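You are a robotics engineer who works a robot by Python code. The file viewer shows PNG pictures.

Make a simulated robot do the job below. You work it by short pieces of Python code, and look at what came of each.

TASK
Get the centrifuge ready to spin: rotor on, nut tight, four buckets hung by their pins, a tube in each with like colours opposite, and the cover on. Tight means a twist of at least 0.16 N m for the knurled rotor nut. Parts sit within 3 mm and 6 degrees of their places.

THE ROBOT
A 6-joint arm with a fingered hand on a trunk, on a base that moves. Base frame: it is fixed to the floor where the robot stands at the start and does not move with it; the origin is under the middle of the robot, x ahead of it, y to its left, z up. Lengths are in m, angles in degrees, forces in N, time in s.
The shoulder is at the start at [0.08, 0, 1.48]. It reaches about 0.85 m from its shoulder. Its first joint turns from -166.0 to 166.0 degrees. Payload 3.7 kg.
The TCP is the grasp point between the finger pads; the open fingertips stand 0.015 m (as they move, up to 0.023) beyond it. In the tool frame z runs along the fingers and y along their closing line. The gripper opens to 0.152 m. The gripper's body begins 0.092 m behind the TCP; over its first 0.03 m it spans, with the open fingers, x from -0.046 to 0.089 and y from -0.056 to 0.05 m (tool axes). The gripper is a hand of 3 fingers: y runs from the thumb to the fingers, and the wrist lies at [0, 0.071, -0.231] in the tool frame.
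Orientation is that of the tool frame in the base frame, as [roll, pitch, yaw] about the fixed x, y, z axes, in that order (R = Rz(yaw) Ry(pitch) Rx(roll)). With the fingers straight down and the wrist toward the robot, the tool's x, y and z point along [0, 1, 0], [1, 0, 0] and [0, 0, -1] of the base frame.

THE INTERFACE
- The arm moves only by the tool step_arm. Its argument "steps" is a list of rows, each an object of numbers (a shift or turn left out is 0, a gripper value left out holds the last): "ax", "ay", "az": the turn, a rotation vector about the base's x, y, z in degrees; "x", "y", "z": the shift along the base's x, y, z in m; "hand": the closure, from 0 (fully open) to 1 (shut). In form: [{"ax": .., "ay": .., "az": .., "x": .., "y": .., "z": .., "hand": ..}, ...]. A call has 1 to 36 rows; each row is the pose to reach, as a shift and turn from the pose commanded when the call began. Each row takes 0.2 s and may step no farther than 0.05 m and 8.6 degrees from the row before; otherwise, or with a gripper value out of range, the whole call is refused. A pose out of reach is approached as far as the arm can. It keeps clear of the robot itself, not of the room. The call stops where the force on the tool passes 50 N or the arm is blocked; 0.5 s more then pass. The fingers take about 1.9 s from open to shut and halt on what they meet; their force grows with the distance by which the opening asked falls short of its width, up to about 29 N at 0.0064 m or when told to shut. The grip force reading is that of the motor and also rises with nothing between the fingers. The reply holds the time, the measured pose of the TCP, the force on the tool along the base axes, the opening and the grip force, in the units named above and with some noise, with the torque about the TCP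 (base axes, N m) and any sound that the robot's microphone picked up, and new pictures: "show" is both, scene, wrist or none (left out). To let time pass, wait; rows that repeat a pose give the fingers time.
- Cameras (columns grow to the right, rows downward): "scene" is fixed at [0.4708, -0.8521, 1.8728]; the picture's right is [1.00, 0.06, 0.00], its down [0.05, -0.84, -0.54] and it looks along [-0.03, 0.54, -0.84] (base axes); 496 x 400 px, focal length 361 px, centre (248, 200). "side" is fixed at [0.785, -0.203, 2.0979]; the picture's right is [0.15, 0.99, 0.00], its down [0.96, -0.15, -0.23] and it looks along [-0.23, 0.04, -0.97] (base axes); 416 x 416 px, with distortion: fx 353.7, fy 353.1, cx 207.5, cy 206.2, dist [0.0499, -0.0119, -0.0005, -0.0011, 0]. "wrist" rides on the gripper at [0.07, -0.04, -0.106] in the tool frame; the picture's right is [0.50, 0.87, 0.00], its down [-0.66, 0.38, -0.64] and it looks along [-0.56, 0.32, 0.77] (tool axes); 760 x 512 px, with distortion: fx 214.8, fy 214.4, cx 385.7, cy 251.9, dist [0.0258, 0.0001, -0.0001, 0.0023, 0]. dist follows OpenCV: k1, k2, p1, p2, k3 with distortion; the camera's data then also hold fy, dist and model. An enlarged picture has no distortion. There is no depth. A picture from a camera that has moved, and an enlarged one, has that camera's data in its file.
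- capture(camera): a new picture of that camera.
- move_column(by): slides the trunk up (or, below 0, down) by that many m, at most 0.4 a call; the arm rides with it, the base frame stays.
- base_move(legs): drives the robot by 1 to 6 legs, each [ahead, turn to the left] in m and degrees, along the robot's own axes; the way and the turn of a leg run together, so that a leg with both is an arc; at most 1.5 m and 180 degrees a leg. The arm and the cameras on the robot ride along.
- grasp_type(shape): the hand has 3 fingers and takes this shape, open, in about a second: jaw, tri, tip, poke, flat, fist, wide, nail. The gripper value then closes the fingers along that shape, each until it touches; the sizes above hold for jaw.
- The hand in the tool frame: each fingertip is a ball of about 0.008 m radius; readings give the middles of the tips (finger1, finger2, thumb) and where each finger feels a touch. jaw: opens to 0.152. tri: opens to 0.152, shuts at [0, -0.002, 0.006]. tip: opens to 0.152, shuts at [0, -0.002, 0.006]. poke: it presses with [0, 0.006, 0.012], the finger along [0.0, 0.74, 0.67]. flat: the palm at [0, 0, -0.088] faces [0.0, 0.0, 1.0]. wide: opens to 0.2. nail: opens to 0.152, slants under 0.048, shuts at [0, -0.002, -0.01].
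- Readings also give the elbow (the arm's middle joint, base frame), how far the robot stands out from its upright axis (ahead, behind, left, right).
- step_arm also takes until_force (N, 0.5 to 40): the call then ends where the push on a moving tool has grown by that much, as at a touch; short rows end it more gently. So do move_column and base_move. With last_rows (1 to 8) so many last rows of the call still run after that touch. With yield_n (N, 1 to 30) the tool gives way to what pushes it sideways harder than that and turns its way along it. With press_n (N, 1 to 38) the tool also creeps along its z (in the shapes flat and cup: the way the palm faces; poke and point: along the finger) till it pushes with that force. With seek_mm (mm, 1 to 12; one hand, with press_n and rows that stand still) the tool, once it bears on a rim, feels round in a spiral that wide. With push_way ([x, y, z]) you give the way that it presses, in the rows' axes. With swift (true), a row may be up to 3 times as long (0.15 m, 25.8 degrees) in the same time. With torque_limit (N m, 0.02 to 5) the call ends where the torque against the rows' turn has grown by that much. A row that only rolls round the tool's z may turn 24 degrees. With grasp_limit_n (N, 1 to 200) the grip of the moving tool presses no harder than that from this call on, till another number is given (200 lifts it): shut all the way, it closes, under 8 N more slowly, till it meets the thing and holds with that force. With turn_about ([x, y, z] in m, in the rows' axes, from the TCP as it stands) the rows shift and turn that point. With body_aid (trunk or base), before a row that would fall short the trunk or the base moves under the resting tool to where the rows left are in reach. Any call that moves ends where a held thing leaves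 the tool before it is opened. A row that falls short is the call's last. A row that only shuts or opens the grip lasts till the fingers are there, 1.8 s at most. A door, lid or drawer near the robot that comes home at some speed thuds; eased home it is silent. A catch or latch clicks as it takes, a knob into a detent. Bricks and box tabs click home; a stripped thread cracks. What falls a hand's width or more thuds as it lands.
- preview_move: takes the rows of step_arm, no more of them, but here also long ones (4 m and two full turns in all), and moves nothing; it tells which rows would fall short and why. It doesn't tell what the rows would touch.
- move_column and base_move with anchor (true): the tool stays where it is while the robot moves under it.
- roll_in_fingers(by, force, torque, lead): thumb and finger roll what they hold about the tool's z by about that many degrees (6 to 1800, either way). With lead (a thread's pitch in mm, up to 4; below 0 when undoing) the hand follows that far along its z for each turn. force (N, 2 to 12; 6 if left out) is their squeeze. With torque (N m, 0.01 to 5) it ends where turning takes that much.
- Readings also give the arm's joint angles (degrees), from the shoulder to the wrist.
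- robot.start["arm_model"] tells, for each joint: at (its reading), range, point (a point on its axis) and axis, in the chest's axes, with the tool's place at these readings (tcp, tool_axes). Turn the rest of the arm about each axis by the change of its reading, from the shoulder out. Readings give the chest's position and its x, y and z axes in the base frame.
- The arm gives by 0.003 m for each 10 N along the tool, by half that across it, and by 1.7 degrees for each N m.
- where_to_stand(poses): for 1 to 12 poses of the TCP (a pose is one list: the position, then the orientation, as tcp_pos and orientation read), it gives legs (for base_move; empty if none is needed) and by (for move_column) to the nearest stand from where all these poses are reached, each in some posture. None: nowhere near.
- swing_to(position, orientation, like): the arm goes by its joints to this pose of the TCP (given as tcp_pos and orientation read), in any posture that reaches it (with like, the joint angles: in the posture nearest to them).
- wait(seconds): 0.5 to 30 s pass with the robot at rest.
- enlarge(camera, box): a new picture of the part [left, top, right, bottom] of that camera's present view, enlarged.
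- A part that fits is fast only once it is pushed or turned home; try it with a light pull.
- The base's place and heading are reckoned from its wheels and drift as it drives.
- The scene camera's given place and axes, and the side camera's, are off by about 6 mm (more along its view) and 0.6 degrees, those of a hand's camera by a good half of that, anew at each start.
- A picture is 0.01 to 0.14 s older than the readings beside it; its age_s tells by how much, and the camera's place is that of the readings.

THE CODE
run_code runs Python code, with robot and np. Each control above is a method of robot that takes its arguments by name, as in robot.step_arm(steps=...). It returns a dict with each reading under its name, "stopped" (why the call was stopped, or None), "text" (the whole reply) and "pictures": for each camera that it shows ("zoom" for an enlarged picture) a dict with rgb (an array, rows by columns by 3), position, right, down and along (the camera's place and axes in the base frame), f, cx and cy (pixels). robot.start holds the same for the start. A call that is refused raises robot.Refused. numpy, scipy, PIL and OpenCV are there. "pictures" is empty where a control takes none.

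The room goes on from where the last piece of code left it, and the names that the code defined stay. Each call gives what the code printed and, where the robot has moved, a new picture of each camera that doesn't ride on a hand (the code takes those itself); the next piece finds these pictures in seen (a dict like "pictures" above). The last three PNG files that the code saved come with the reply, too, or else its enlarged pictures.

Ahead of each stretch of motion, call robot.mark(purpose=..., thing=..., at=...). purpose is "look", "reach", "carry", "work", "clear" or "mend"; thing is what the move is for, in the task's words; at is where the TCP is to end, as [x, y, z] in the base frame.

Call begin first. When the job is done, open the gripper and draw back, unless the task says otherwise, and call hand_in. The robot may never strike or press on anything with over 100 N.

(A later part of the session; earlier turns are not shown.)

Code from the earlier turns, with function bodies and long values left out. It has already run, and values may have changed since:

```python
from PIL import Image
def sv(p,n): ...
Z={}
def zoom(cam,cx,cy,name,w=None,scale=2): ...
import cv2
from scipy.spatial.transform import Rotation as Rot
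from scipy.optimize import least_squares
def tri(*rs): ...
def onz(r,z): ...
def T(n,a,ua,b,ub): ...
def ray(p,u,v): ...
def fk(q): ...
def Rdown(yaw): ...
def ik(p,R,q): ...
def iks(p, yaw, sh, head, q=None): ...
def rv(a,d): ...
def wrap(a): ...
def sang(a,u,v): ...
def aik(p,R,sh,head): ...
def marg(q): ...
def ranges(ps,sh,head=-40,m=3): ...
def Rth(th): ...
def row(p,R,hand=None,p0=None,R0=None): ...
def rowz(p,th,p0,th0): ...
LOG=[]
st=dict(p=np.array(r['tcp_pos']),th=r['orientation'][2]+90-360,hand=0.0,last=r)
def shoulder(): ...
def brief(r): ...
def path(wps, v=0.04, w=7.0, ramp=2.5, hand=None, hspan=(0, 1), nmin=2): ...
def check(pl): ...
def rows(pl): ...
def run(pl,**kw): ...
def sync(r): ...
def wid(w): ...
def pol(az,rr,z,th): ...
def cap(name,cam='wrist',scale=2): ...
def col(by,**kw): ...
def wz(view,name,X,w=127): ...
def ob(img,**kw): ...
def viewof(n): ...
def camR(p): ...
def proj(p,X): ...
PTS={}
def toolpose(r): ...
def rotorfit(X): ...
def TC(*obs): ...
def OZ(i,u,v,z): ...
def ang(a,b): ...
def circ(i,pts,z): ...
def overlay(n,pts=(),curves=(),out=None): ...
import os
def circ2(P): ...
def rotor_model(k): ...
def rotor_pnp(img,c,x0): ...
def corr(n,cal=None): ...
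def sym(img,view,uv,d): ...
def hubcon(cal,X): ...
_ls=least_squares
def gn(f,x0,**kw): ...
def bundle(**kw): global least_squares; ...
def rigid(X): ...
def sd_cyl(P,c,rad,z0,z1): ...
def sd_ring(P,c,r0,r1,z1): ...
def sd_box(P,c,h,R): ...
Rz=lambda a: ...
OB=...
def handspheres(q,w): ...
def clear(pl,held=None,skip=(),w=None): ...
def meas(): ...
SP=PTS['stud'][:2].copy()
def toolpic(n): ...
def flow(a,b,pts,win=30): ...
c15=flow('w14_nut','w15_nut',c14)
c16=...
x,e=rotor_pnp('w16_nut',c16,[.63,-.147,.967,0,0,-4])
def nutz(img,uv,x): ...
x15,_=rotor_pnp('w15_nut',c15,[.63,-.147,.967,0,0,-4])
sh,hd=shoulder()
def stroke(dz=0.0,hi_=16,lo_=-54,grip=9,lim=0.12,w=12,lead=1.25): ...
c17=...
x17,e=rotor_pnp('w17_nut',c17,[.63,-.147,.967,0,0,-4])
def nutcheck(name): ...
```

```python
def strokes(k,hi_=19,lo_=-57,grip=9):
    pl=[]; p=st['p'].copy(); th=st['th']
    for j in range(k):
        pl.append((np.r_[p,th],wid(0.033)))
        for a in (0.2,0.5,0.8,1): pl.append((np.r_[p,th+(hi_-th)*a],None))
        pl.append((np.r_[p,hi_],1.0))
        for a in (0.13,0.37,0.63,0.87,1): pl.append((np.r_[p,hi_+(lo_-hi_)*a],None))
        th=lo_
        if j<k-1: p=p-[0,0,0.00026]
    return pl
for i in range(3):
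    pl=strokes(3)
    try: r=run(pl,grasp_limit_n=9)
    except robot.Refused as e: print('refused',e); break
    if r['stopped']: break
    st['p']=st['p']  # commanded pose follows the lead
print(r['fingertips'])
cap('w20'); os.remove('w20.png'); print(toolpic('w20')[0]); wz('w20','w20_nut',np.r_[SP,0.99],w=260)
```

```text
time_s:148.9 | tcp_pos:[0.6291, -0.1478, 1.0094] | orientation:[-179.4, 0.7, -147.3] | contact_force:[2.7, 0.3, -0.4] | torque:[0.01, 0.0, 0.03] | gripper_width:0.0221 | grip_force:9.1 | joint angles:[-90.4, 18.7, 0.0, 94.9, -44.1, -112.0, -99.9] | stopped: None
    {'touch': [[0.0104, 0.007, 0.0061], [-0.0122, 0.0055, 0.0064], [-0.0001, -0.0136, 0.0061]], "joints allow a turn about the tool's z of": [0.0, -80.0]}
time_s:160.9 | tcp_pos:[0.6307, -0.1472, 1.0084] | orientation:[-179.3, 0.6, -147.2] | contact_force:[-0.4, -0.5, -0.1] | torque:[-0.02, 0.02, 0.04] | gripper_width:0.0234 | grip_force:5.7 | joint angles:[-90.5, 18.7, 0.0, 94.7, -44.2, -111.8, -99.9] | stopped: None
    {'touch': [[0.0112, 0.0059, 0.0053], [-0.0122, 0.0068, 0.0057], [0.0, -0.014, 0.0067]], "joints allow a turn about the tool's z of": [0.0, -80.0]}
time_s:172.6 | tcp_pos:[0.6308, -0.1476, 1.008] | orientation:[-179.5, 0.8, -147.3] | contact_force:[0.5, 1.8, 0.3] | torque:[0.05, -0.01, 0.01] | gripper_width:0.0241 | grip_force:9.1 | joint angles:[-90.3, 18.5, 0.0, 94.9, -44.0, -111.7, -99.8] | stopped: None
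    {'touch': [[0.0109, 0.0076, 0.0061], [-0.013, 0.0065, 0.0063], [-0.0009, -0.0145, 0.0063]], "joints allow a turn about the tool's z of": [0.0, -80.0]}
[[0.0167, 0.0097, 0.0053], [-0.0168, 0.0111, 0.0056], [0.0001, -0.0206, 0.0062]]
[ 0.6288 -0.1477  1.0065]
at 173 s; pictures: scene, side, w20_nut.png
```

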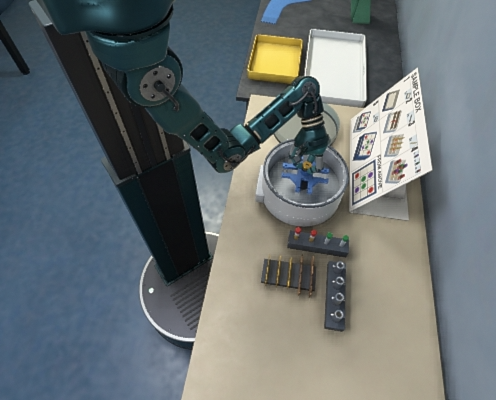

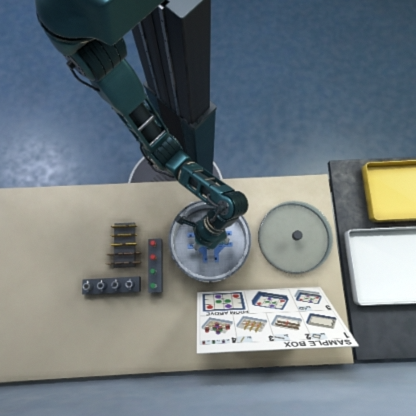

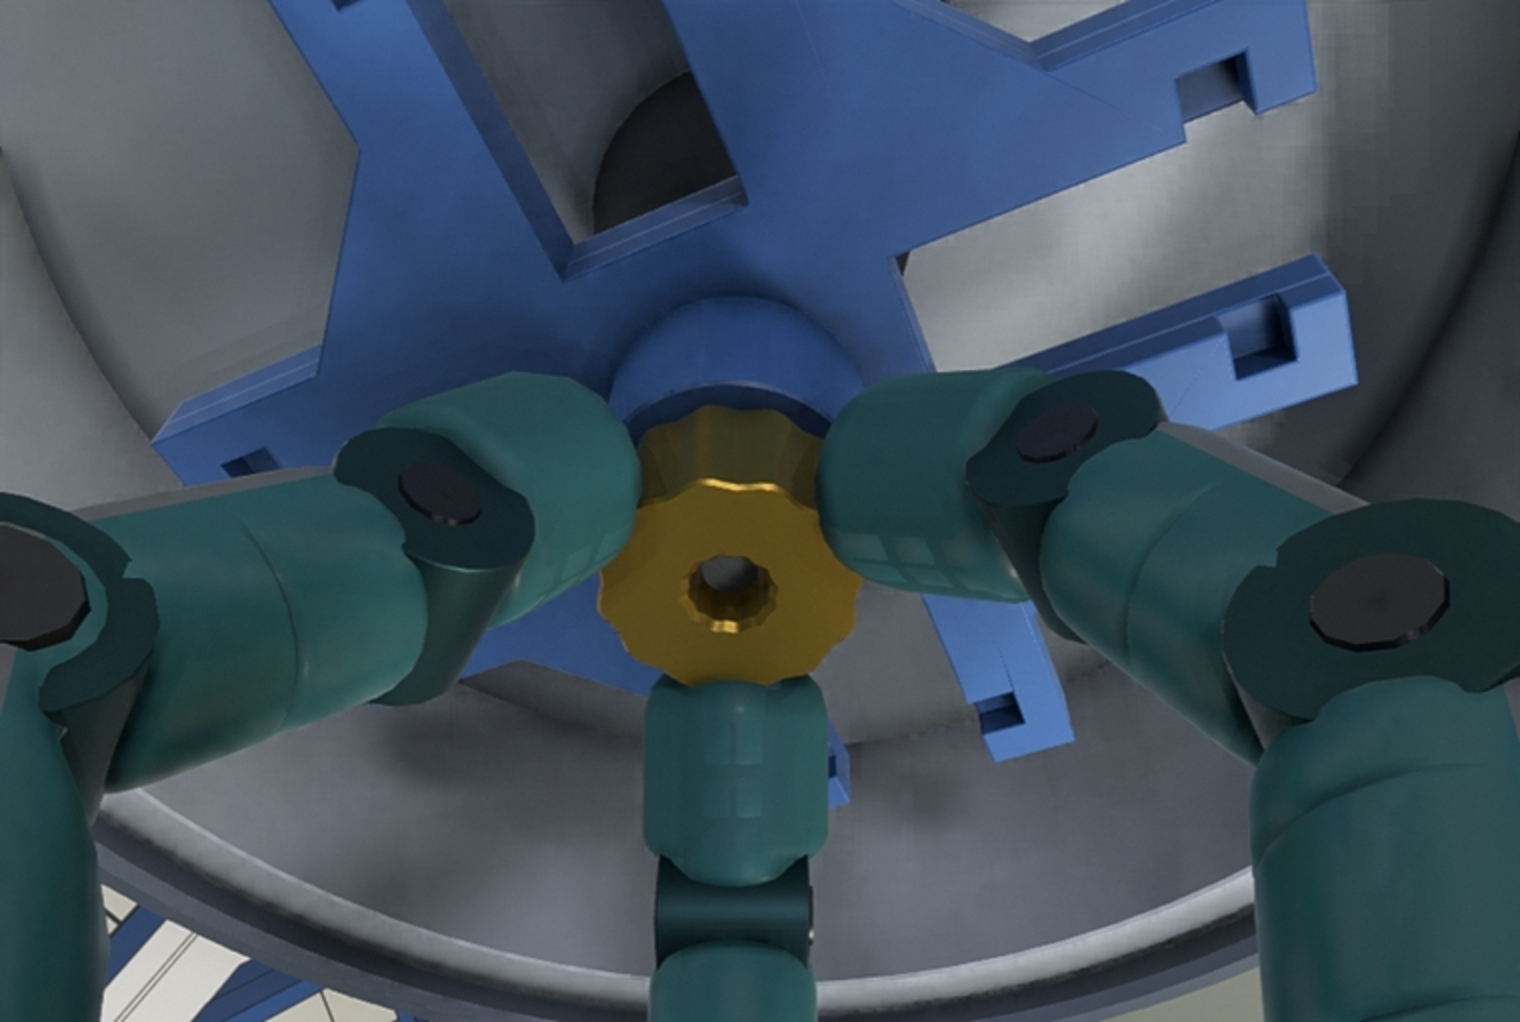

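```python
c20=dict(A0Ro=(152,443),A2Li=(1317,93),A2Ri=(1345,291),A2Ro=(1358,382),A3Lr=(563,282),A3Rr=(749,205),A2Lr=(890,257),A1Li=(996,762),A1Lo=(1074,740),A1Ri=(849,803))
x20,e=rotor_pnp('w20_nut',c20,[.63,-.147,.967,0,0,-4]); print(x20,e,nutz('w20_nut',(729,595),x20))
def edgez(img,uv,c,rad,t0=0.14):
    o,d=ray(corr(img),*uv); ts=np.linspace(0.08,0.25,3000); P=o+ts[:,None]*d; i=np.argmax(np.linalg.norm(P[:,:2]-c,axis=1)<rad); return P[i,2]
zh=edgez('w20_nut',(733,383),x20[:2],0.0157); zb=edgez('w20_nut',(710,404),x20[:2],0.0140); zt_=edgez('w20_nut',(709,480),x20[:2],0.0138)
print(zh-x20[2],zb-x20[2],zt_-x20[2],'gap',zb-zh)
```

```text
[ 0.6298 -0.147   0.9675  0.1891 -0.2096 -4.4543] 2.5 (np.float64(0.037149119608587466), array([-0.0001,  0.0001]))
0.020755902609015386 0.02187457395618786 0.036291900357397266 gap 0.001118671347172473
at 173 s; pictures: none, as the robot has not moved
```

```python
st['p']=st['p']; 
for i in range(8):
    r=stroke(dz=-0.0002 if i<4 else 0,hi_=19,lo_=-57,w=13,lim=0.12,grip=10)
    if r['stopped']: break
print(r['text'])
cap('w21'); os.remove('w21.png'); print(toolpic('w21')[0]); wz('w21','w21_nut',np.r_[SP,0.99],w=260)
```

```text
time_s:176.1 | tcp_pos:[0.631, -0.147, 1.0086] | orientation:[-179.8, 0.4, -71.1] | contact_force:[0.2, 1.2, 0.2] | torque:[0.0, -0.03, 0.0] | gripper_width:0.0235 | grip_force:6.8 | joint angles:[-82.0, 7.5, 0.0, 110.9, -8.3, -79.0, -168.1] | stopped: None
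    {'touch': [[0.0121, 0.0066, 0.0065], [-0.0109, 0.0072, 0.0061], [-0.001, -0.0134, 0.0057]], "joints allow a turn about the tool's z of": [80.0, 0.0]}
time_s:178.0 | tcp_pos:[0.6312, -0.1472, 1.0083] | orientation:[-179.4, 0.8, -147.4] | contact_force:[2.9, 3.2, 0.1] | torque:[0.01, -0.01, 0.04] | gripper_width:0.0224 | grip_force:10.2 | joint angles:[-90.4, 18.5, 0.0, 94.9, -44.2, -111.7, -99.8] | stopped: None
    {'touch': [[0.0123, 0.006, 0.0051], [-0.0119, 0.0069, 0.0059], [0.0, -0.0141, 0.0052]], "joints allow a turn about the tool's z of": [0.0, -80.0]}
time_s:181.5 | tcp_pos:[0.6295, -0.1477, 1.0081] | orientation:[-179.7, 0.5, -71.0] | contact_force:[-0.1, 0.2, -0.9] | torque:[-0.04, -0.01, 0.05] | gripper_width:0.0239 | grip_force:7.7 | joint angles:[-81.9, 7.4, 0.0, 110.8, -8.0, -78.6, -168.3] | stopped: None
    {'touch': [[0.0124, 0.0083, 0.0062], [-0.0118, 0.0056, 0.0059], [0.0003, -0.0144, 0.006]], "joints allow a turn about the tool's z of": [80.0, 0.0]}
time_s:183.9 | tcp_pos:[0.6297, -0.1478, 1.0081] | orientation:[-179.5, 0.6, -147.0] | contact_force:[-0.3, -0.5, -0.2] | torque:[-0.05, 0.01, -0.02] | gripper_width:0.0229 | grip_force:9.9 | joint angles:[-90.4, 18.7, 0.0, 94.5, -43.9, -111.5, -99.8] | stopped: None
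    {'touch': [[0.0115, 0.0085, 0.0059], [-0.0119, 0.0054, 0.0062], [0.0011, -0.014, 0.0051]], "joints allow a turn about the tool's z of": [0.0, -80.0]}
time_s:187.2 | tcp_pos:[0.6297, -0.1477, 1.0082] | orientation:[-179.5, 0.6, -71.0] | contact_force:[-0.2, -0.1, 0.2] | torque:[-0.02, 0.03, 0.0] | gripper_width:0.025 | grip_force:7.0 | joint angles:[-81.9, 7.3, 0.0, 110.9, -8.1, -78.5, -168.2] | stopped: None
    {'touch': [[0.0121, 0.0065, 0.0067], [-0.0104, 0.008, 0.0057], [-0.0014, -0.0144, 0.006]], "joints allow a turn about the tool's z of": [80.0, 0.0]}
time_s:189.1 | tcp_pos:[0.6294, -0.1479, 1.0078] | orientation:[-179.5, 0.8, -147.1] | contact_force:[-0.4, 0.7, -0.2] | torque:[-0.03, 0.05, 0.04] | gripper_width:0.0258 | grip_force:7.2 | joint angles:[-90.4, 18.5, 0.0, 94.8, -43.9, -111.5, -99.8] | stopped: None
    {'touch': [[0.0121, 0.0062, 0.0058], [-0.0118, 0.0069, 0.0048], [0.0002, -0.0133, 0.0053]], "joints allow a turn about the tool's z of": [0.0, -80.0]}
time_s:192.6 | tcp_pos:[0.6283, -0.147, 1.0067] | orientation:[-179.6, 0.5, -71.1] | contact_force:[0.0, 0.0, 0.6] | torque:[0.0, -0.01, 0.07] | gripper_width:0.025 | grip_force:7.0 | joint angles:[-81.8, 7.3, 0.0, 110.8, -8.0, -78.4, -168.3] | stopped: None
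    {'touch': [[0.0111, 0.0077, 0.006], [-0.0126, 0.006, 0.0063], [0.0004, -0.0139, 0.0056]], "joints allow a turn about the tool's z of": [80.0, 0.0]}
time_s:194.8 | tcp_pos:[0.628, -0.1475, 1.0065] | orientation:[-179.4, 0.7, -142.9] | contact_force:[-0.3, 0.0, 1.2] | torque:[-0.01, 0.0, 0.11] | gripper_width:0.0255 | grip_force:10.1 | joint angles:[-90.5, 17.7, 0.0, 95.8, -43.4, -109.2, -102.9] | stopped: stopped in row 8: the torque grew by the amount asked; the commanded pose is now the measured one
    {'touch': [[0.0107, 0.0062, 0.0066], [-0.0118, 0.0071, 0.0045], [0.0009, -0.0137, 0.005]], "joints allow a turn about the tool's z of": [10.0, -70.0], 'stopped in row 8': 'the torque grew by the amount asked; the commanded pose is now the measured one'}
time_s: 194.8
tcp_pos: [0.628, -0.1475, 1.0065]
orientation: [-179.4, 0.7, -142.9]
contact_force: [-0.3, 0.0, 1.2]
torque: [-0.01, 0.0, 0.11]
gripper_width: 0.0255
grip_force: 10.1
shape: tip
fingertips: [[0.0163, 0.0091, 0.0063], [-0.0169, 0.0094, 0.0046], [0.0, -0.0202, 0.0043]]
touch: [[0.0107, 0.0062, 0.0066], [-0.0118, 0.0071, 0.0045], [0.0009, -0.0137, 0.005]]
joint angles: [-90.5, 17.7, 0.0, 95.8, -43.4, -109.2, -102.9]
elbow: [0.3873, -0.2572, 1.1659]
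joints allow a turn about the tool's z of: [10.0, -70.0]
trunk travel left (down, up): [-0.839, 0.001]
robot x, y, heading: [0.2339, -0.2798, -50.2]
stands out: [0.268, 0.268, 0.451, 0.304]
chest position: [0.2325, -0.2834, 1.4792]
chest axes: [[0.6415, -0.7671, 0.0002], [0.7671, 0.6415, 0.0002], [-0.0003, 0.0001, 1.0]]
stopped in row 8: the torque grew by the amount asked; the commanded pose is now the measured one
[ 0.6295 -0.1466  1.007 ]
at 195 s; pictures: scene, side, w21_nut.png
```

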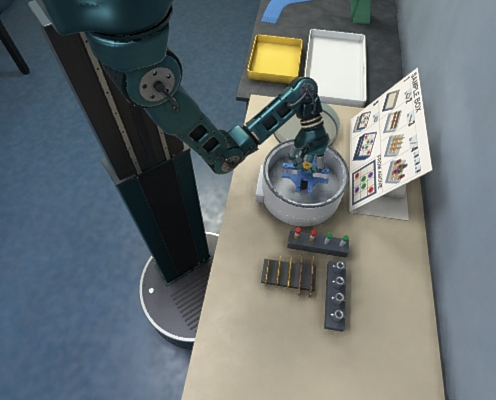

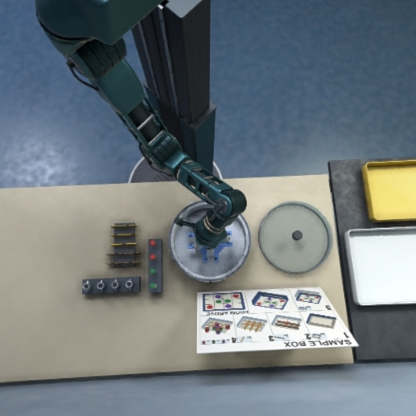

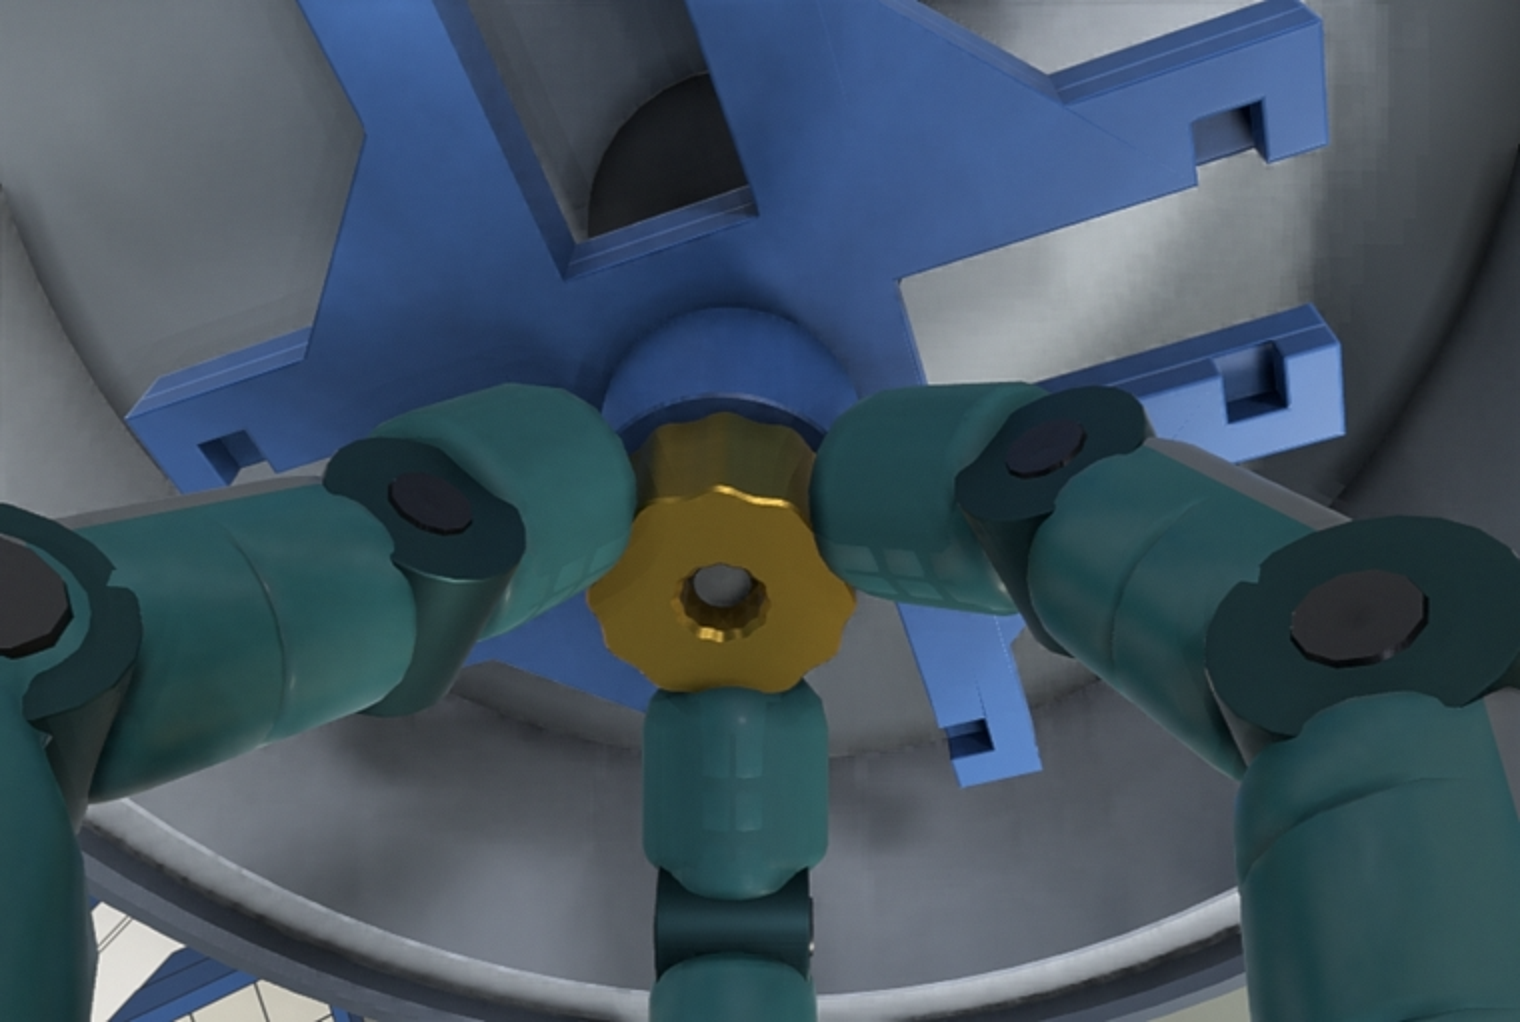

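```python
p=st['p'].copy(); th=st['th']
pl=[(np.r_[p,th],wid(0.034))]+[(np.r_[p+a*np.array([0.0005,0,-0.001]),th+(5-th)*a],None) for a in (0.12,0.27,0.41,0.55,0.69,0.83,0.94,1)]
pl.append((pl[-1][0],1.0)); pl.append((pl[-1][0],1.0))
r=run(pl,grasp_limit_n=22)
pl=path([np.r_[st['p'],-45]],w=2.5,ramp=1)
r=run(pl,torque_limit=0.23); print(r['text'])
cap('w22'); os.remove('w22.png'); wz('w22','w22_nut',np.r_[SP,0.99],w=260)
```

```text
time_s:198.7 | tcp_pos:[0.63, -0.1478, 1.005] | orientation:[-179.7, 0.6, -85.4] | contact_force:[1.2, 0.1, -0.5] | torque:[0.02, 0.01, 0.06] | gripper_width:0.0221 | grip_force:15.4 | joint angles:[-84.8, 8.1, 0.0, 109.4, -18.7, -81.4, -153.0] | stopped: None
    {'mean force': [1.11, 0.16, 0.44], 'touch': [[0.0107, 0.0071, 0.0064], [-0.012, 0.0068, 0.006], [0.0, -0.0137, 0.0063]], "joints allow a turn about the tool's z of": [60.0, -10.0]}
time_s:200.7 | tcp_pos:[0.6301, -0.1477, 1.0048] | orientation:[-179.5, 0.6, -93.2] | contact_force:[0.7, -0.2, 0.4] | torque:[-0.04, -0.03, 0.2] | gripper_width:0.0226 | grip_force:22.3 | joint angles:[-86.3, 9.0, 0.0, 108.1, -24.1, -83.9, -145.0] | stopped: stopped in row 5: the torque grew by the amount asked; the commanded pose is now the measured one
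    {'touch': [[0.0113, 0.0068, 0.006], [-0.0117, 0.0059, 0.0048], [-0.0003, -0.0134, 0.0059]], "joints allow a turn about the tool's z of": [60.0, -20.0], 'stopped in row 5': 'the torque grew by the amount asked; the commanded pose is now the measured one'}
time_s: 200.7
tcp_pos: [0.6301, -0.1477, 1.0048]
orientation: [-179.5, 0.6, -93.2]
contact_force: [0.7, -0.2, 0.4]
torque: [-0.04, -0.03, 0.2]
gripper_width: 0.0226
grip_force: 22.3
shape: tip
fingertips: [[0.0163, 0.0091, 0.0063], [-0.0166, 0.0083, 0.0051], [-0.0005, -0.0191, 0.0054]]
touch: [[0.0113, 0.0068, 0.006], [-0.0117, 0.0059, 0.0048], [-0.0003, -0.0134, 0.0059]]
joint angles: [-86.3, 9.0, 0.0, 108.1, -24.1, -83.9, -145.0]
elbow: [0.3581, -0.2927, 1.1452]
joints allow a turn about the tool's z of: [60.0, -20.0]
trunk travel left (down, up): [-0.839, 0.001]
robot x, y, heading: [0.2339, -0.2798, -50.2]
stands out: [0.268, 0.268, 0.444, 0.304]
chest position: [0.2326, -0.2831, 1.4785]
chest axes: [[0.6415, -0.7672, 0.0], [0.7672, 0.6415, 0.0002], [-0.0001, -0.0001, 1.0]]
stopped in row 5: the torque grew by the amount asked; the commanded pose is now the measured one
at 201 s; pictures: scene, side, w22_nut.png
```

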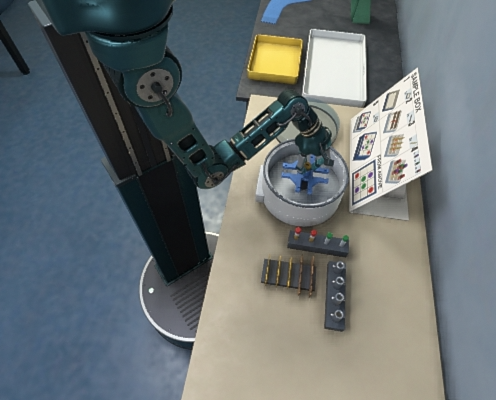

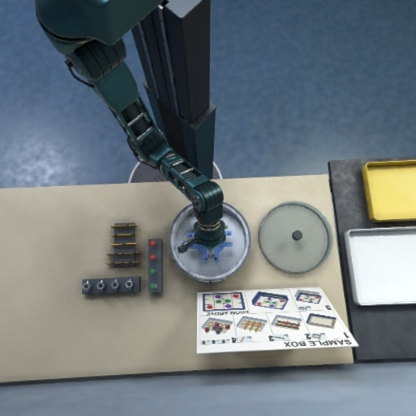

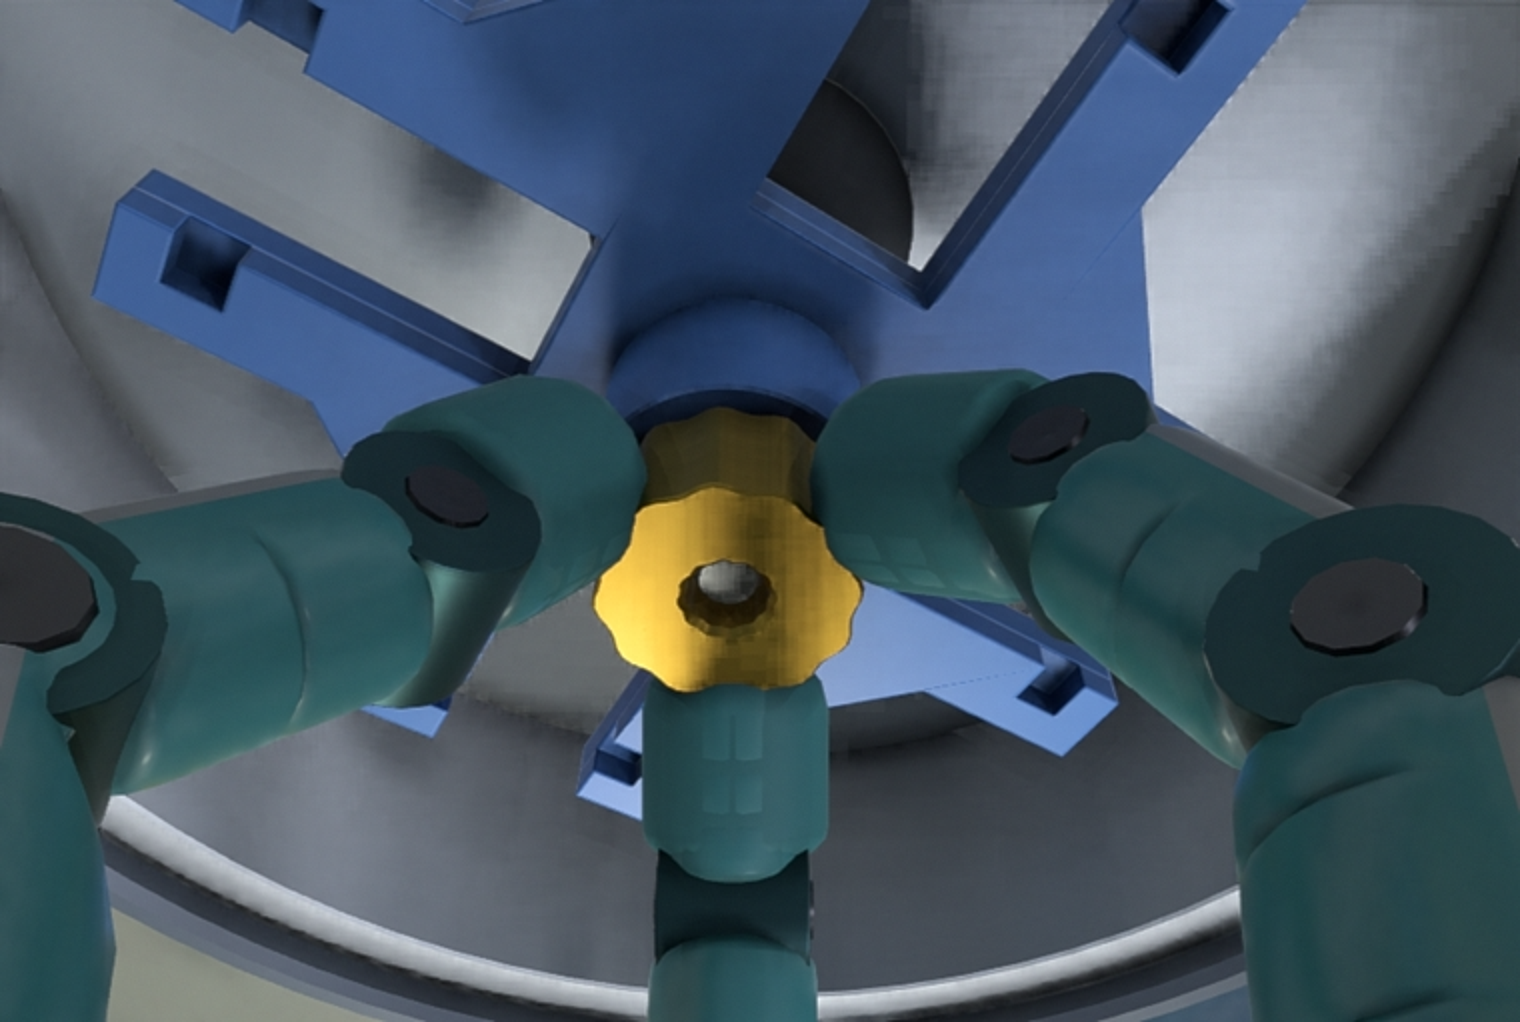

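```python
r=run([(np.r_[st['p'],st['th']-1.0],None),(np.r_[st['p'],st['th']-2.2],None)],torque_limit=0.12)
r2_=robot.wait(seconds=0.5); brief(r2_); st['last']=r2_
```

```text
time_s:201.4 | tcp_pos:[0.6301, -0.1477, 1.0047] | orientation:[-179.5, 0.5, -95.3] | contact_force:[0.1, -0.7, 0.2] | torque:[-0.01, -0.01, 0.22] | gripper_width:0.0226 | grip_force:21.7 | joint angles:[-86.7, 9.2, 0.0, 107.7, -25.5, -84.8, -143.1] | stopped: None
    {'touch': [[0.0118, 0.0071, 0.006], [-0.0113, 0.0058, 0.0048], [0.0012, -0.0141, 0.0065]], "joints allow a turn about the tool's z of": [50.0, -20.0]}
time_s:201.9 | tcp_pos:[0.6301, -0.1477, 1.0047] | orientation:[-179.5, 0.5, -95.3] | contact_force:[-0.4, 0.1, -0.5] | torque:[-0.02, -0.02, 0.27] | gripper_width:0.0226 | grip_force:22.1 | joint angles:[-86.7, 9.2, 0.0, 107.7, -25.5, -84.8, -143.1] | stopped: None
    {'mean force': [-0.15, -0.61, 0.26], 'touch': [[0.0105, 0.0072, 0.0057], [-0.0117, 0.0056, 0.0051], [0.0013, -0.0133, 0.0062]]}
at 202 s; pictures: scene, side
```

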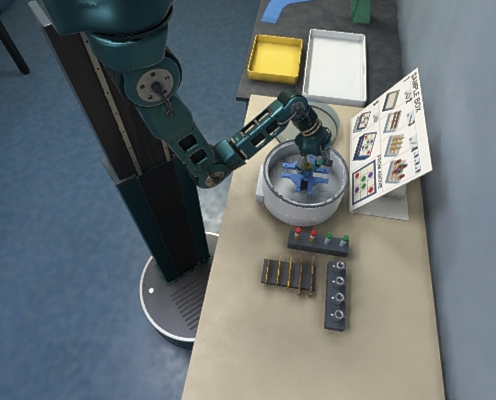

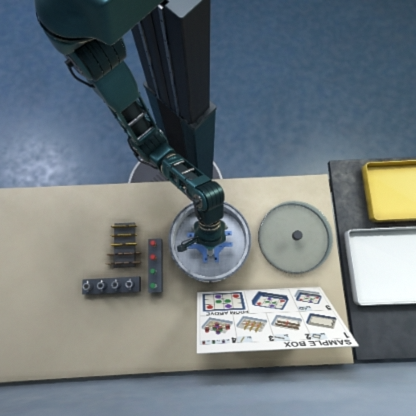

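```python
c22=dict(A0Li=(118,203),A0Lo=(93,294),A3Lr=(752,208),A3Rr=(927,309),A0Rr=(606,240),A1Li=(577,795),A1Ri=(434,738),A2Ro=(1062,756),A2Ri=(1118,704))
x22,e=rotor_pnp('w22_nut',c22,[.63,-.147,.967,0,0,-4]); print(x22,e)
Rr=Rot.from_euler('xyz',x22[3:],degrees=True).as_matrix()
def inrotor(img,uv,x,z=0):
    Rr=Rot.from_euler('xyz',x[3:],degrees=True).as_matrix(); o,d=ray(corr(img),*uv); o=Rr.T@(o-x[:3]); d=Rr.T@d; return o,d
for uv in [(177,231),(160,281),(222,311),(240,261)]:
    o,d=inrotor('w22_nut',uv,x22); print(o-d*o[2]/d[2])
for uv in [(188,215),(250,246),(154,170)]:
    o,d=inrotor('w22_nut',uv,x22); print('floor',o+d*(0.012-o[1])/d[1])
zb=PTS['b2'][2]
print('bucket outer',circ('w2_buck',[(566,435),(714,420),(646,347),(632,511)],zb),'bore top',circ('w2_buck',[(584,432),(696,424),(644,367),(636,494)],zb),'bore',circ('w2_buck',[(593,430),(685,422),(635,483)],zb-0.002))
zp=TC(('w3_buck',588,475),('w1_buck',730,886))[0]; print('pin tip',zp,zp-PTS['b0'])
for k,(a,b) in dict(b3=((646,253),(809,211)),b2=((678,502),(828,469)),b1=((706,711),(843,682)),b0=((729,886),(856,864))).items():
    A,B=OZ('w1_buck',*a,zp[2]),OZ('w1_buck',*b,zp[2]); print(k,ang(B,A),np.linalg.norm(A-B),(A+B)/2-PTS[k])
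print('pin dia',np.linalg.norm(OZ('w2_buck',530,410,zp[2])-OZ('w2_buck',534,457,zp[2])))
print('tube',circ('w2_tube',[(783,915),(961,892),(865,958)],PTS['t2'][2]-0.001))
sh,hd=shoulder()
SL={k:SP+0.0615*np.array([np.cos(np.radians(-4.1+a)),np.sin(np.radians(-4.1+a))]) for k,a in dict(far=0,left=90,near=180,right=270).items()}
for k,v in SL.items(): print(k,v,ranges([np.r_[v,0.98],np.r_[v,1.05]],sh,hd,m=2))
for k in ('b0','b1','b2','b3','t0','t1','t2','t3'): print(k,ranges([PTS[k],PTS[k]+[0,0,0.06]],sh,hd,m=2))
```

```text
[ 0.6309 -0.1467  0.9683  0.0565 -0.1228 -4.2685] 4.0
[0.0653 0.0119 0.    ]
[0.0655 0.0188 0.    ]
[0.0584 0.0188 0.    ]
[0.0583 0.0117 0.    ]
floor [ 0.0656  0.012  -0.0045]
floor [ 0.0585  0.012  -0.0046]
floor [ 0.0716  0.012  -0.0101]
bucket outer (array([ 0.7308, -0.5168,  0.0109]), np.float64(0.0001)) bore top (array([ 0.7308, -0.5167,  0.0084]), np.float64(0.0)) bore (array([ 0.7306, -0.5164,  0.007 ]), np.float64(0.0))
pin tip [ 0.755  -0.4263  0.9026] [ 0.0177 -0.0009 -0.0159]
b3 -3.892882834016869 0.03593202261964541 [-0.0001 -0.     -0.016 ]
b2 -4.537356771359008 0.03623196094662187 [-0.0001  0.0003 -0.016 ]
b1 -4.019746726161764 0.036059206615176996 [-0.0002  0.0002 -0.016 ]
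b0 -5.237531508803896 0.03607015748965893 [-0.      0.0005 -0.0159]
pin dia 0.006862708808152069
tube (array([ 0.7067, -0.3422,  0.0081]), np.float64(0.0))
far [ 0.6916 -0.1508] {-1: (-60, 15), 1: (36, 111)}
left [ 0.6346 -0.0851] {-1: (-45, 24), 1: (48, 120)}
near [ 0.5689 -0.142 ] {-1: (-33, 24), 1: (48, 105)}
right [ 0.6258 -0.2078] {-1: (-51, 9), 1: (33, 93)}
b0 {-1: (-123, -21), 1: (0, 102)}
b1 {-1: (-132, -24), 1: (-6, 99)}
b2 {-1: (-132, -30), 1: (-12, 90)}
b3 {-1: (-123, -36), 1: (-18, 72)}
t0 {-1: (-81, -9), 1: (12, 84)}
t1 {-1: (-87, -9), 1: (12, 87)}
t2 {-1: (-93, -9), 1: (12, 96)}
t3 {-1: (-108, -9), 1: (9, 105)}
at 202 s; pictures: none, as the robot has not moved
```

```python
def tilt(r=None):
    R=toolpose(r or st['last'])[1]; z=R[:,2]; return np.degrees(np.cross(z,[0,0,-1]))   # turn that levels the tool
def rows(pl,lev=None):
    out=[]; n=len(pl)
    for i,(q,h) in enumerate(pl):
        x=rowz(q[:3],q[3],st['p'],st['th'])
        if lev is not None:
            a=np.degrees((Rot.from_rotvec([0,0,np.radians(q[3]-st['th'])])*Rot.from_rotvec(np.radians(lev)*min(1,(i+1)/max(1,n*0.7)))).as_rotvec())
            x.update(ax=float(a[0]),ay=float(a[1]),az=float(a[2]))
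        if h is not None: x['hand']=float(np.clip(h,0,1))
        out.append(x)
    return out
def run(pl,lev=None,**kw):
    r=robot.step_arm(steps=rows(pl,lev),**kw); st['last']=r; LOG.append(r)
    hs=[h for _,h in pl if h is not None]
    if hs: st['hand']=float(hs[-1])
    if r['stopped'] is None and not any(k in kw for k in('press_n','yield_n')):
        st['p']=np.array(pl[-1][0][:3],float); st['th']=float(pl[-1][0][3])
    else: sync(r)
    brief(r); return r
def brief(r):
    keys=['time_s','tcp_pos','orientation','contact_force','torque','gripper_width','grip_force']
    print(' | '.join(f"{k}:{r[k]}" for k in keys if k in r),'| stopped:',r['stopped'])
    known=set(robot.start.keys())|{'pictures',"joints allow a turn about the tool's z of"}
    ex={k:v for k,v in r.items() if k not in known and not k.startswith('stopped')}
    if ex: print('   ',ex)
OB['nut']=lambda P:sd_cyl(P,SP,0.014,0.98,1.004)
robot.mark(purpose='clear',thing='rotor nut',at=[0.630,-0.148,1.035])
r=run([(np.r_[st['p'],st['th']],wid(0.036))]); print(tilt())
B=PTS['b0']
st['hand']=wid(0.036)
pl=path([[st['p'][0]+0.001,st['p'][1]-0.002,1.03,-7],[0.66,-0.22,1.035,-16],[0.715,-0.37,0.995,-30],[B[0],B[1]+0.002,0.96,-34],[B[0],B[1],0.945,-34]],v=0.03)
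print(check(pl),clear(pl))
robot.mark(purpose='reach',thing='first bucket',at=[float(B[0]),float(B[1]),0.920])
r=run(pl,lev=tilt()); print(tilt())
cap('w23'); os.remove('w23.png'); print(toolpic('w23')[0]); wz('w23','w23_b',B-[0,0,0.01],w=260)
zoom('side',209,238,'si_r23')
```

```text
time_s:203.0 | tcp_pos:[0.6301, -0.1477, 1.0046] | orientation:[-179.4, 0.4, -95.7] | contact_force:[0.0, 0.1, 0.1] | torque:[-0.01, 0.0, -0.03] | gripper_width:0.0372 | grip_force:0.1 | stopped: None
    {'mean force': [-0.24, -0.29, 0.37]}
[-0.3384  0.6367  0.    ]
(15, np.float64(21.2), 11, array([ -48.,   16.,   94.,  -19.,  -74., -151.])) {'bowl': (28, 7), 'stud': (13, 0), 'hub': (7, 0), 'rotor': (26, 0), 'b0': (17, 14), 'b1': (27, 14), 'nut': (3, 0)}
time_s:206.3 | tcp_pos:[0.7371, -0.425, 0.9448] | orientation:[179.8, 0.2, -124.3] | contact_force:[0.8, 0.2, -0.6] | torque:[0.03, -0.02, -0.03] | gripper_width:0.0372 | grip_force:0.0 | stopped: None
[-0.2779 -0.0525 -0.    ]
[ 0.7369 -0.4254  0.9439]
at 206 s; pictures: scene, side, w23_b.png, si_r23.png
```

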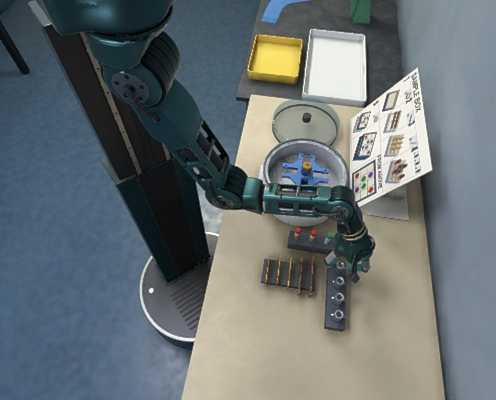

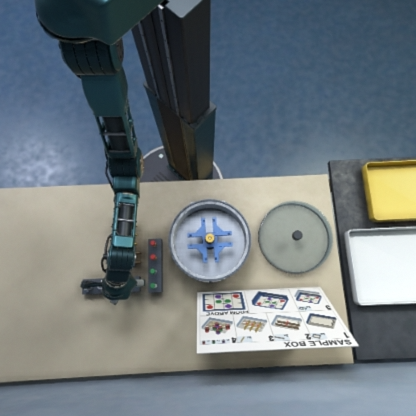

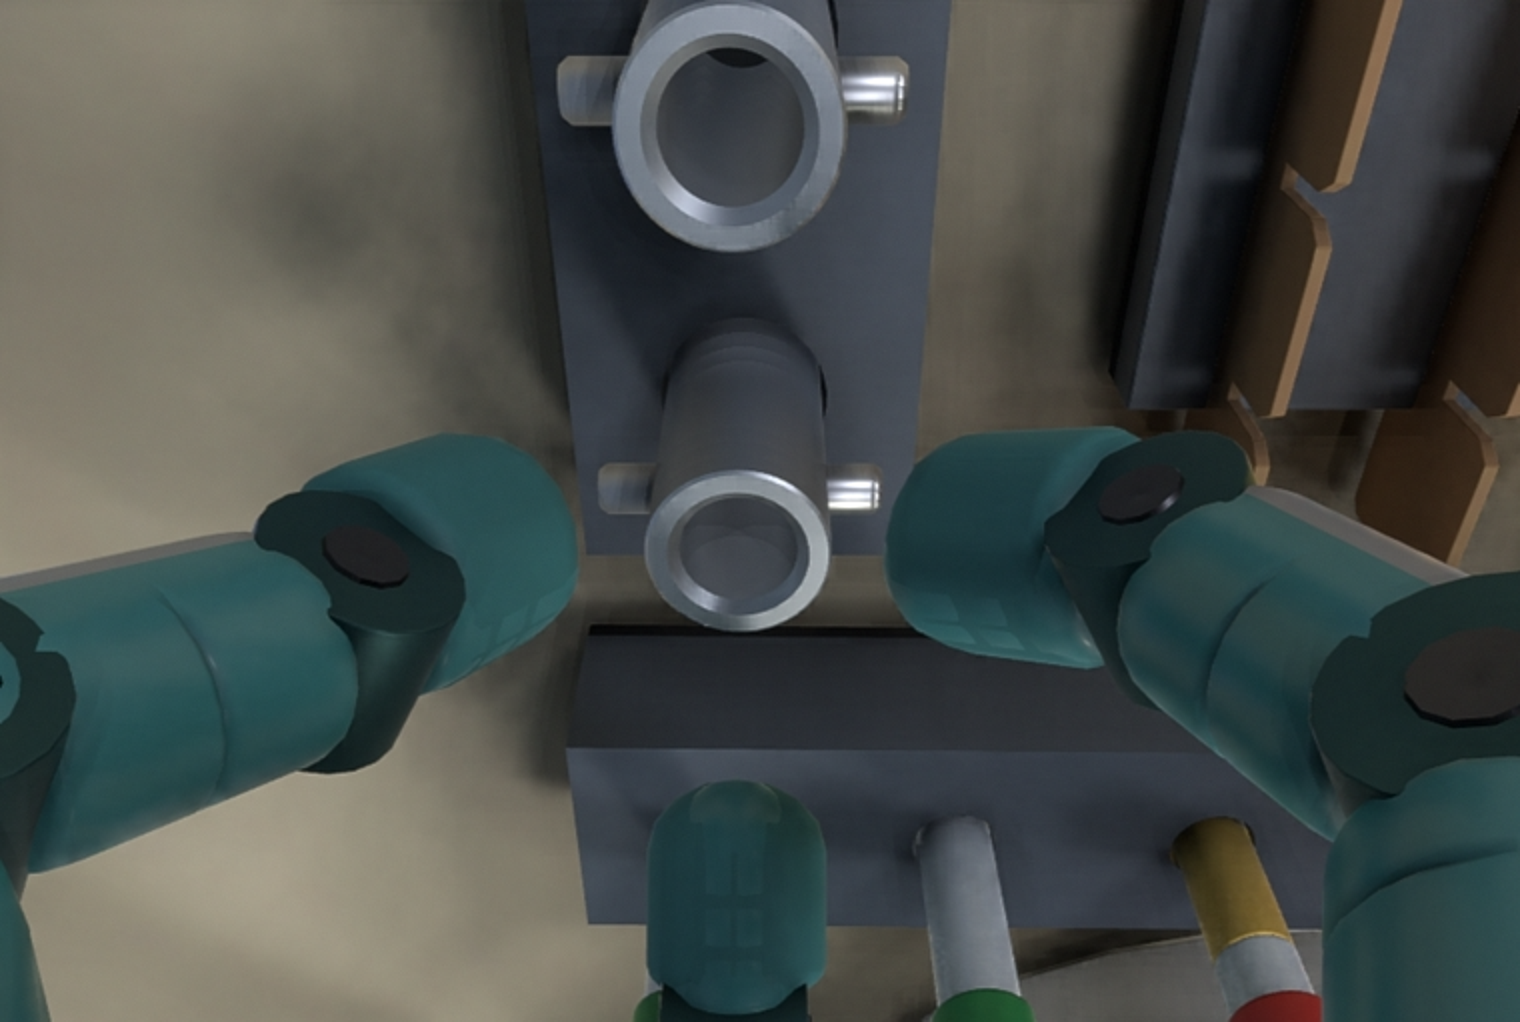

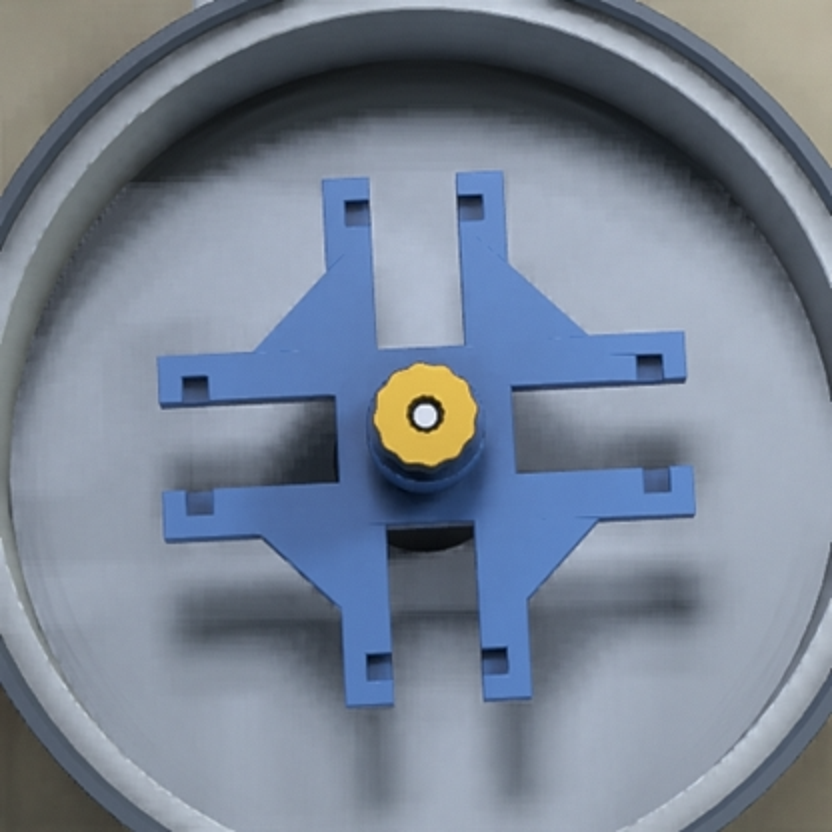

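```python
from scipy.ndimage import map_coordinates, gaussian_filter
def gray(n,s=1.2): return gaussian_filter(np.asarray(Image.open(n+'.png').convert('RGB'),float),(s,s,0))
def edgefit(img,model,x0,sig,rng=(14,7,4),draw=True,G=None):
    # model(x)-> (points, tangents); fits x to picture edges, with a prior sig about x0
    G=gray(img) if G is None else G; p=corr(img); x=np.array(x0,float); sig=np.array(sig,float)
    for R_ in rng:
        P,Tn=model(x); U=proj(p,P); t=proj(p,P+1e-4*Tn)-U; t/=np.linalg.norm(t,axis=1)[:,None]; nrm=np.stack([-t[:,1],t[:,0]],1)
        s=np.arange(-R_,R_+.01,0.25); Q=U[:,None]+s[None,:,None]*nrm[:,None]
        I=np.stack([map_coordinates(G[...,c],[Q[...,1]-.5,Q[...,0]-.5],order=1,mode='nearest') for c in range(3)],-1)
        g=np.linalg.norm(np.gradient(I,0.25,axis=1),axis=2); gw=g*np.exp(-(s/R_)**2*0.7); k=gw.argmax(1); gm=g[np.arange(len(k)),k]
        ok=(gm>2.0)&(k>0)&(k<len(s)-1)&(U[:,0]>5)&(U[:,1]>5)&(U[:,0]<G.shape[1]-5)&(U[:,1]<G.shape[0]-5); E=U+s[k][:,None]*nrm
        f=lambda y:np.r_[((proj(p,model(y)[0])-E)*nrm).sum(1)[ok]/1.0,(y-x0)/sig]
        x=_ls(f,x,x_scale=sig,loss='cauchy',f_scale=1.0).x
    e=f(x)[:ok.sum()]
    if draw:
        im=cv2.imread(img+'.png')
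        for u,v in proj(p,model(x)[0]): cv2.circle(im,(int(u),int(v)),1,(0,0,255),-1)
        cv2.imwrite(img+'_o.png',im)
    return x,(int((np.abs(e)<1.5).sum()),len(ok))
def ringmodel(rads,a0=0,a1=360,n=60):
    a=np.radians(np.linspace(a0,a1,n,endpoint=False)); C=np.stack([np.cos(a),np.sin(a),0*a],1); Tn=np.stack([-np.sin(a),np.cos(a),0*a],1)
    return lambda x:(np.vstack([x[:3]+r_*C+[0,0,dz] for r_,dz in rads]),np.vstack([Tn]*len(rads)))
BR=[(0.0110,-0.0003),(0.0084,0)]
xb,q=edgefit('w23_b',ringmodel(BR),PTS['b0'],[.002,.002,.002]); print(xb,q,xb-PTS['b0'])
xb1,q=edgefit('w23_b',ringmodel(BR),PTS['b1'],[.002,.002,.002],draw=False); print(xb1,q,xb1-PTS['b1'])
for k,uv in dict(brD=(586,554),trB=(567,747),trD=(589,924)).items(): print(k,OZ('w23_b',*uv,PTS[k][2])-PTS[k])
print(ang(OZ('w23_b',882,488,0.9026),OZ('w23_b',598,488,0.9026)))
```

```text
[ 0.7369 -0.4254  0.9174] (111, 120) [-0.0005 -0.     -0.0011]
[ 0.7334 -0.4715  0.9178] (106, 120) [-0.0008 -0.0005 -0.0007]
brD [-0.0005 -0.0015  0.    ]
trB [-0.0008 -0.0017  0.    ]
trD [-0.0006 -0.0017  0.    ]
-4.258089631363457
at 206 s; pictures: w23_b_o.png
```

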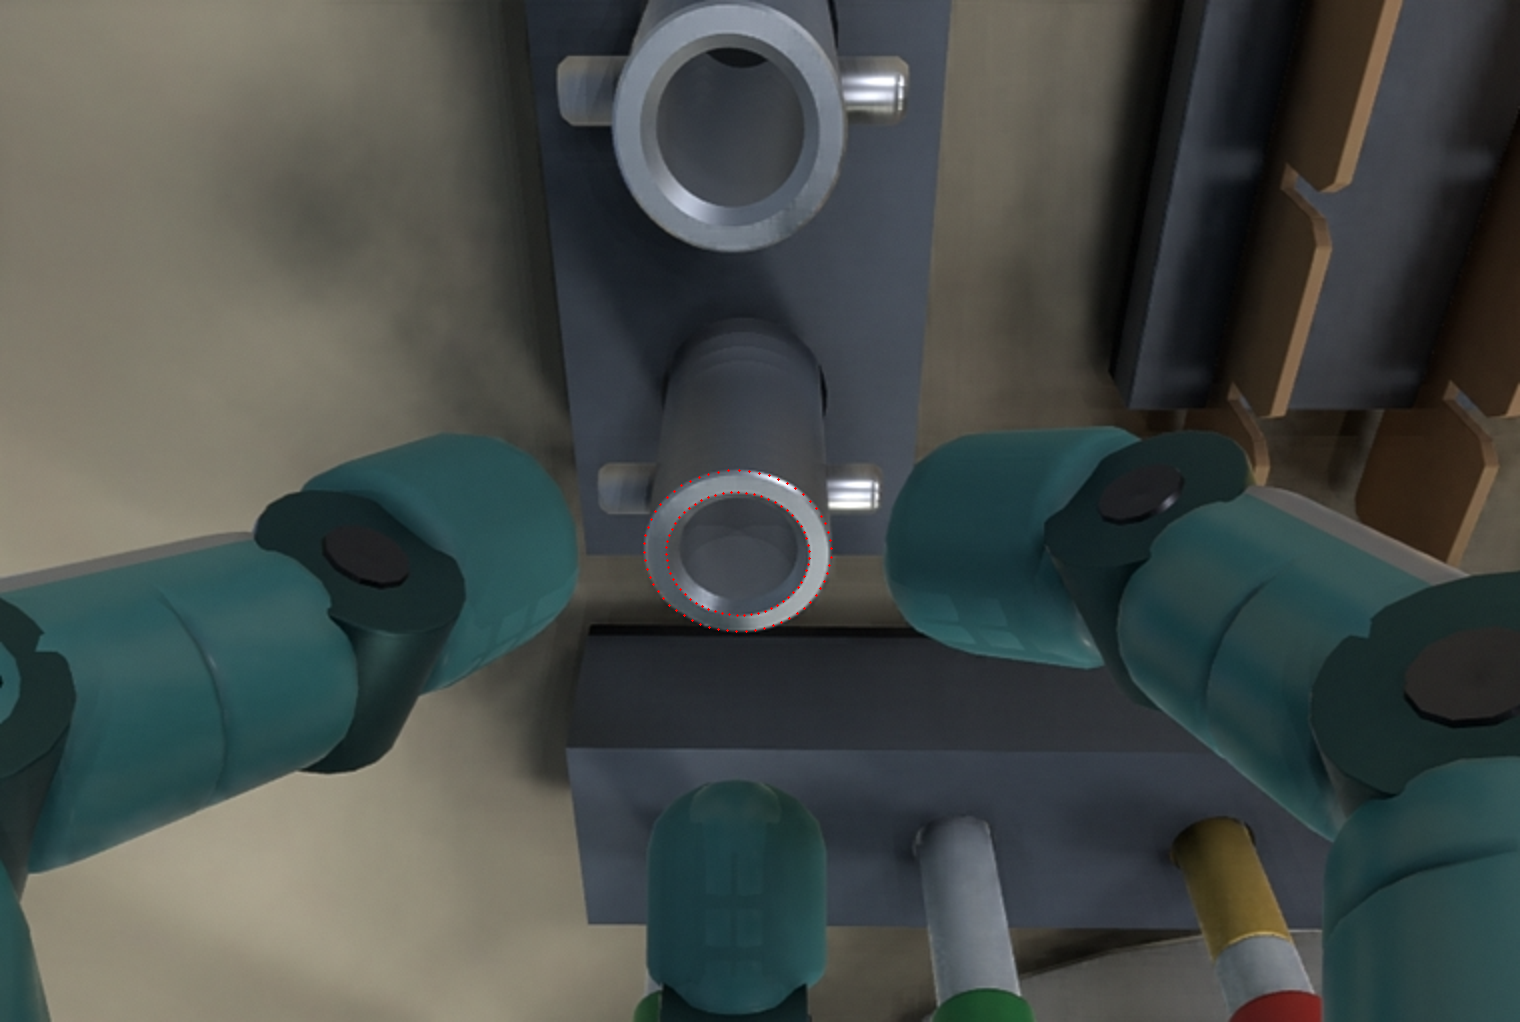

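```python
def descend_grip(target,picname,dz,force,tipoff=(-0.0008,0.0005)):
    tp,tR=toolpic(picname); d=np.array(target)+[0,0,dz]-tp-tR@np.r_[tipoff,0]; p=st['p']+d; print('shift',d)
    pl=path([np.r_[p[:2],st['p'][2]+d[2]*0.55,st['th']],np.r_[p,st['th']]],v=0.008,ramp=1.5); print(clear(pl))
    pl+=[(pl[-1][0],None),(pl[-1][0],1.0)]
    r=run(pl,grasp_limit_n=force); print(r['fingertips'],circ2(r['fingertips'])); return r
r=descend_grip(xb,'w23',0.0010,14)
cap('w24'); os.remove('w24.png'); tp,tR=toolpic('w24'); print(tp); wz('w24','w24_b',tp-[0,0,0.015],w=220)
xb,q=edgefit('w24_b',ringmodel(BR),tp+[0,0,-0.001],[.002,.002,.002],draw=False); print(xb,q,tR.T@(xb-tp))
```

```text
shift [-0.0001 -0.0009 -0.0256]
{'brack': (29, 4), 't3': (19, 4), 'b0': (6, 3), 'b1': (19, 4)}
time_s:209.0 | tcp_pos:[0.7363, -0.4256, 0.9194] | orientation:[179.9, 0.2, -124.3] | contact_force:[-0.2, -0.3, -0.2] | torque:[-0.01, -0.04, 0.01] | gripper_width:0.0175 | grip_force:13.5 | stopped: None
    {'mean force': [0.02, -0.09, -0.15], 'touch': [[0.0118, 0.0077, 0.0063], [-0.0085, 0.0067, 0.0061], [0.001, -0.0091, 0.0054]]}
[[0.0164, 0.0089, 0.0055], [-0.0132, 0.0081, 0.0059], [0.0003, -0.0139, 0.0046]] [0.0018 0.0021 0.0161]
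[ 0.7362 -0.4272  0.9201]
[ 0.736  -0.4264  0.9177] (42, 120) [-0.0006  0.0006  0.0024]
at 209 s; pictures: scene, side, w24_b.png
```

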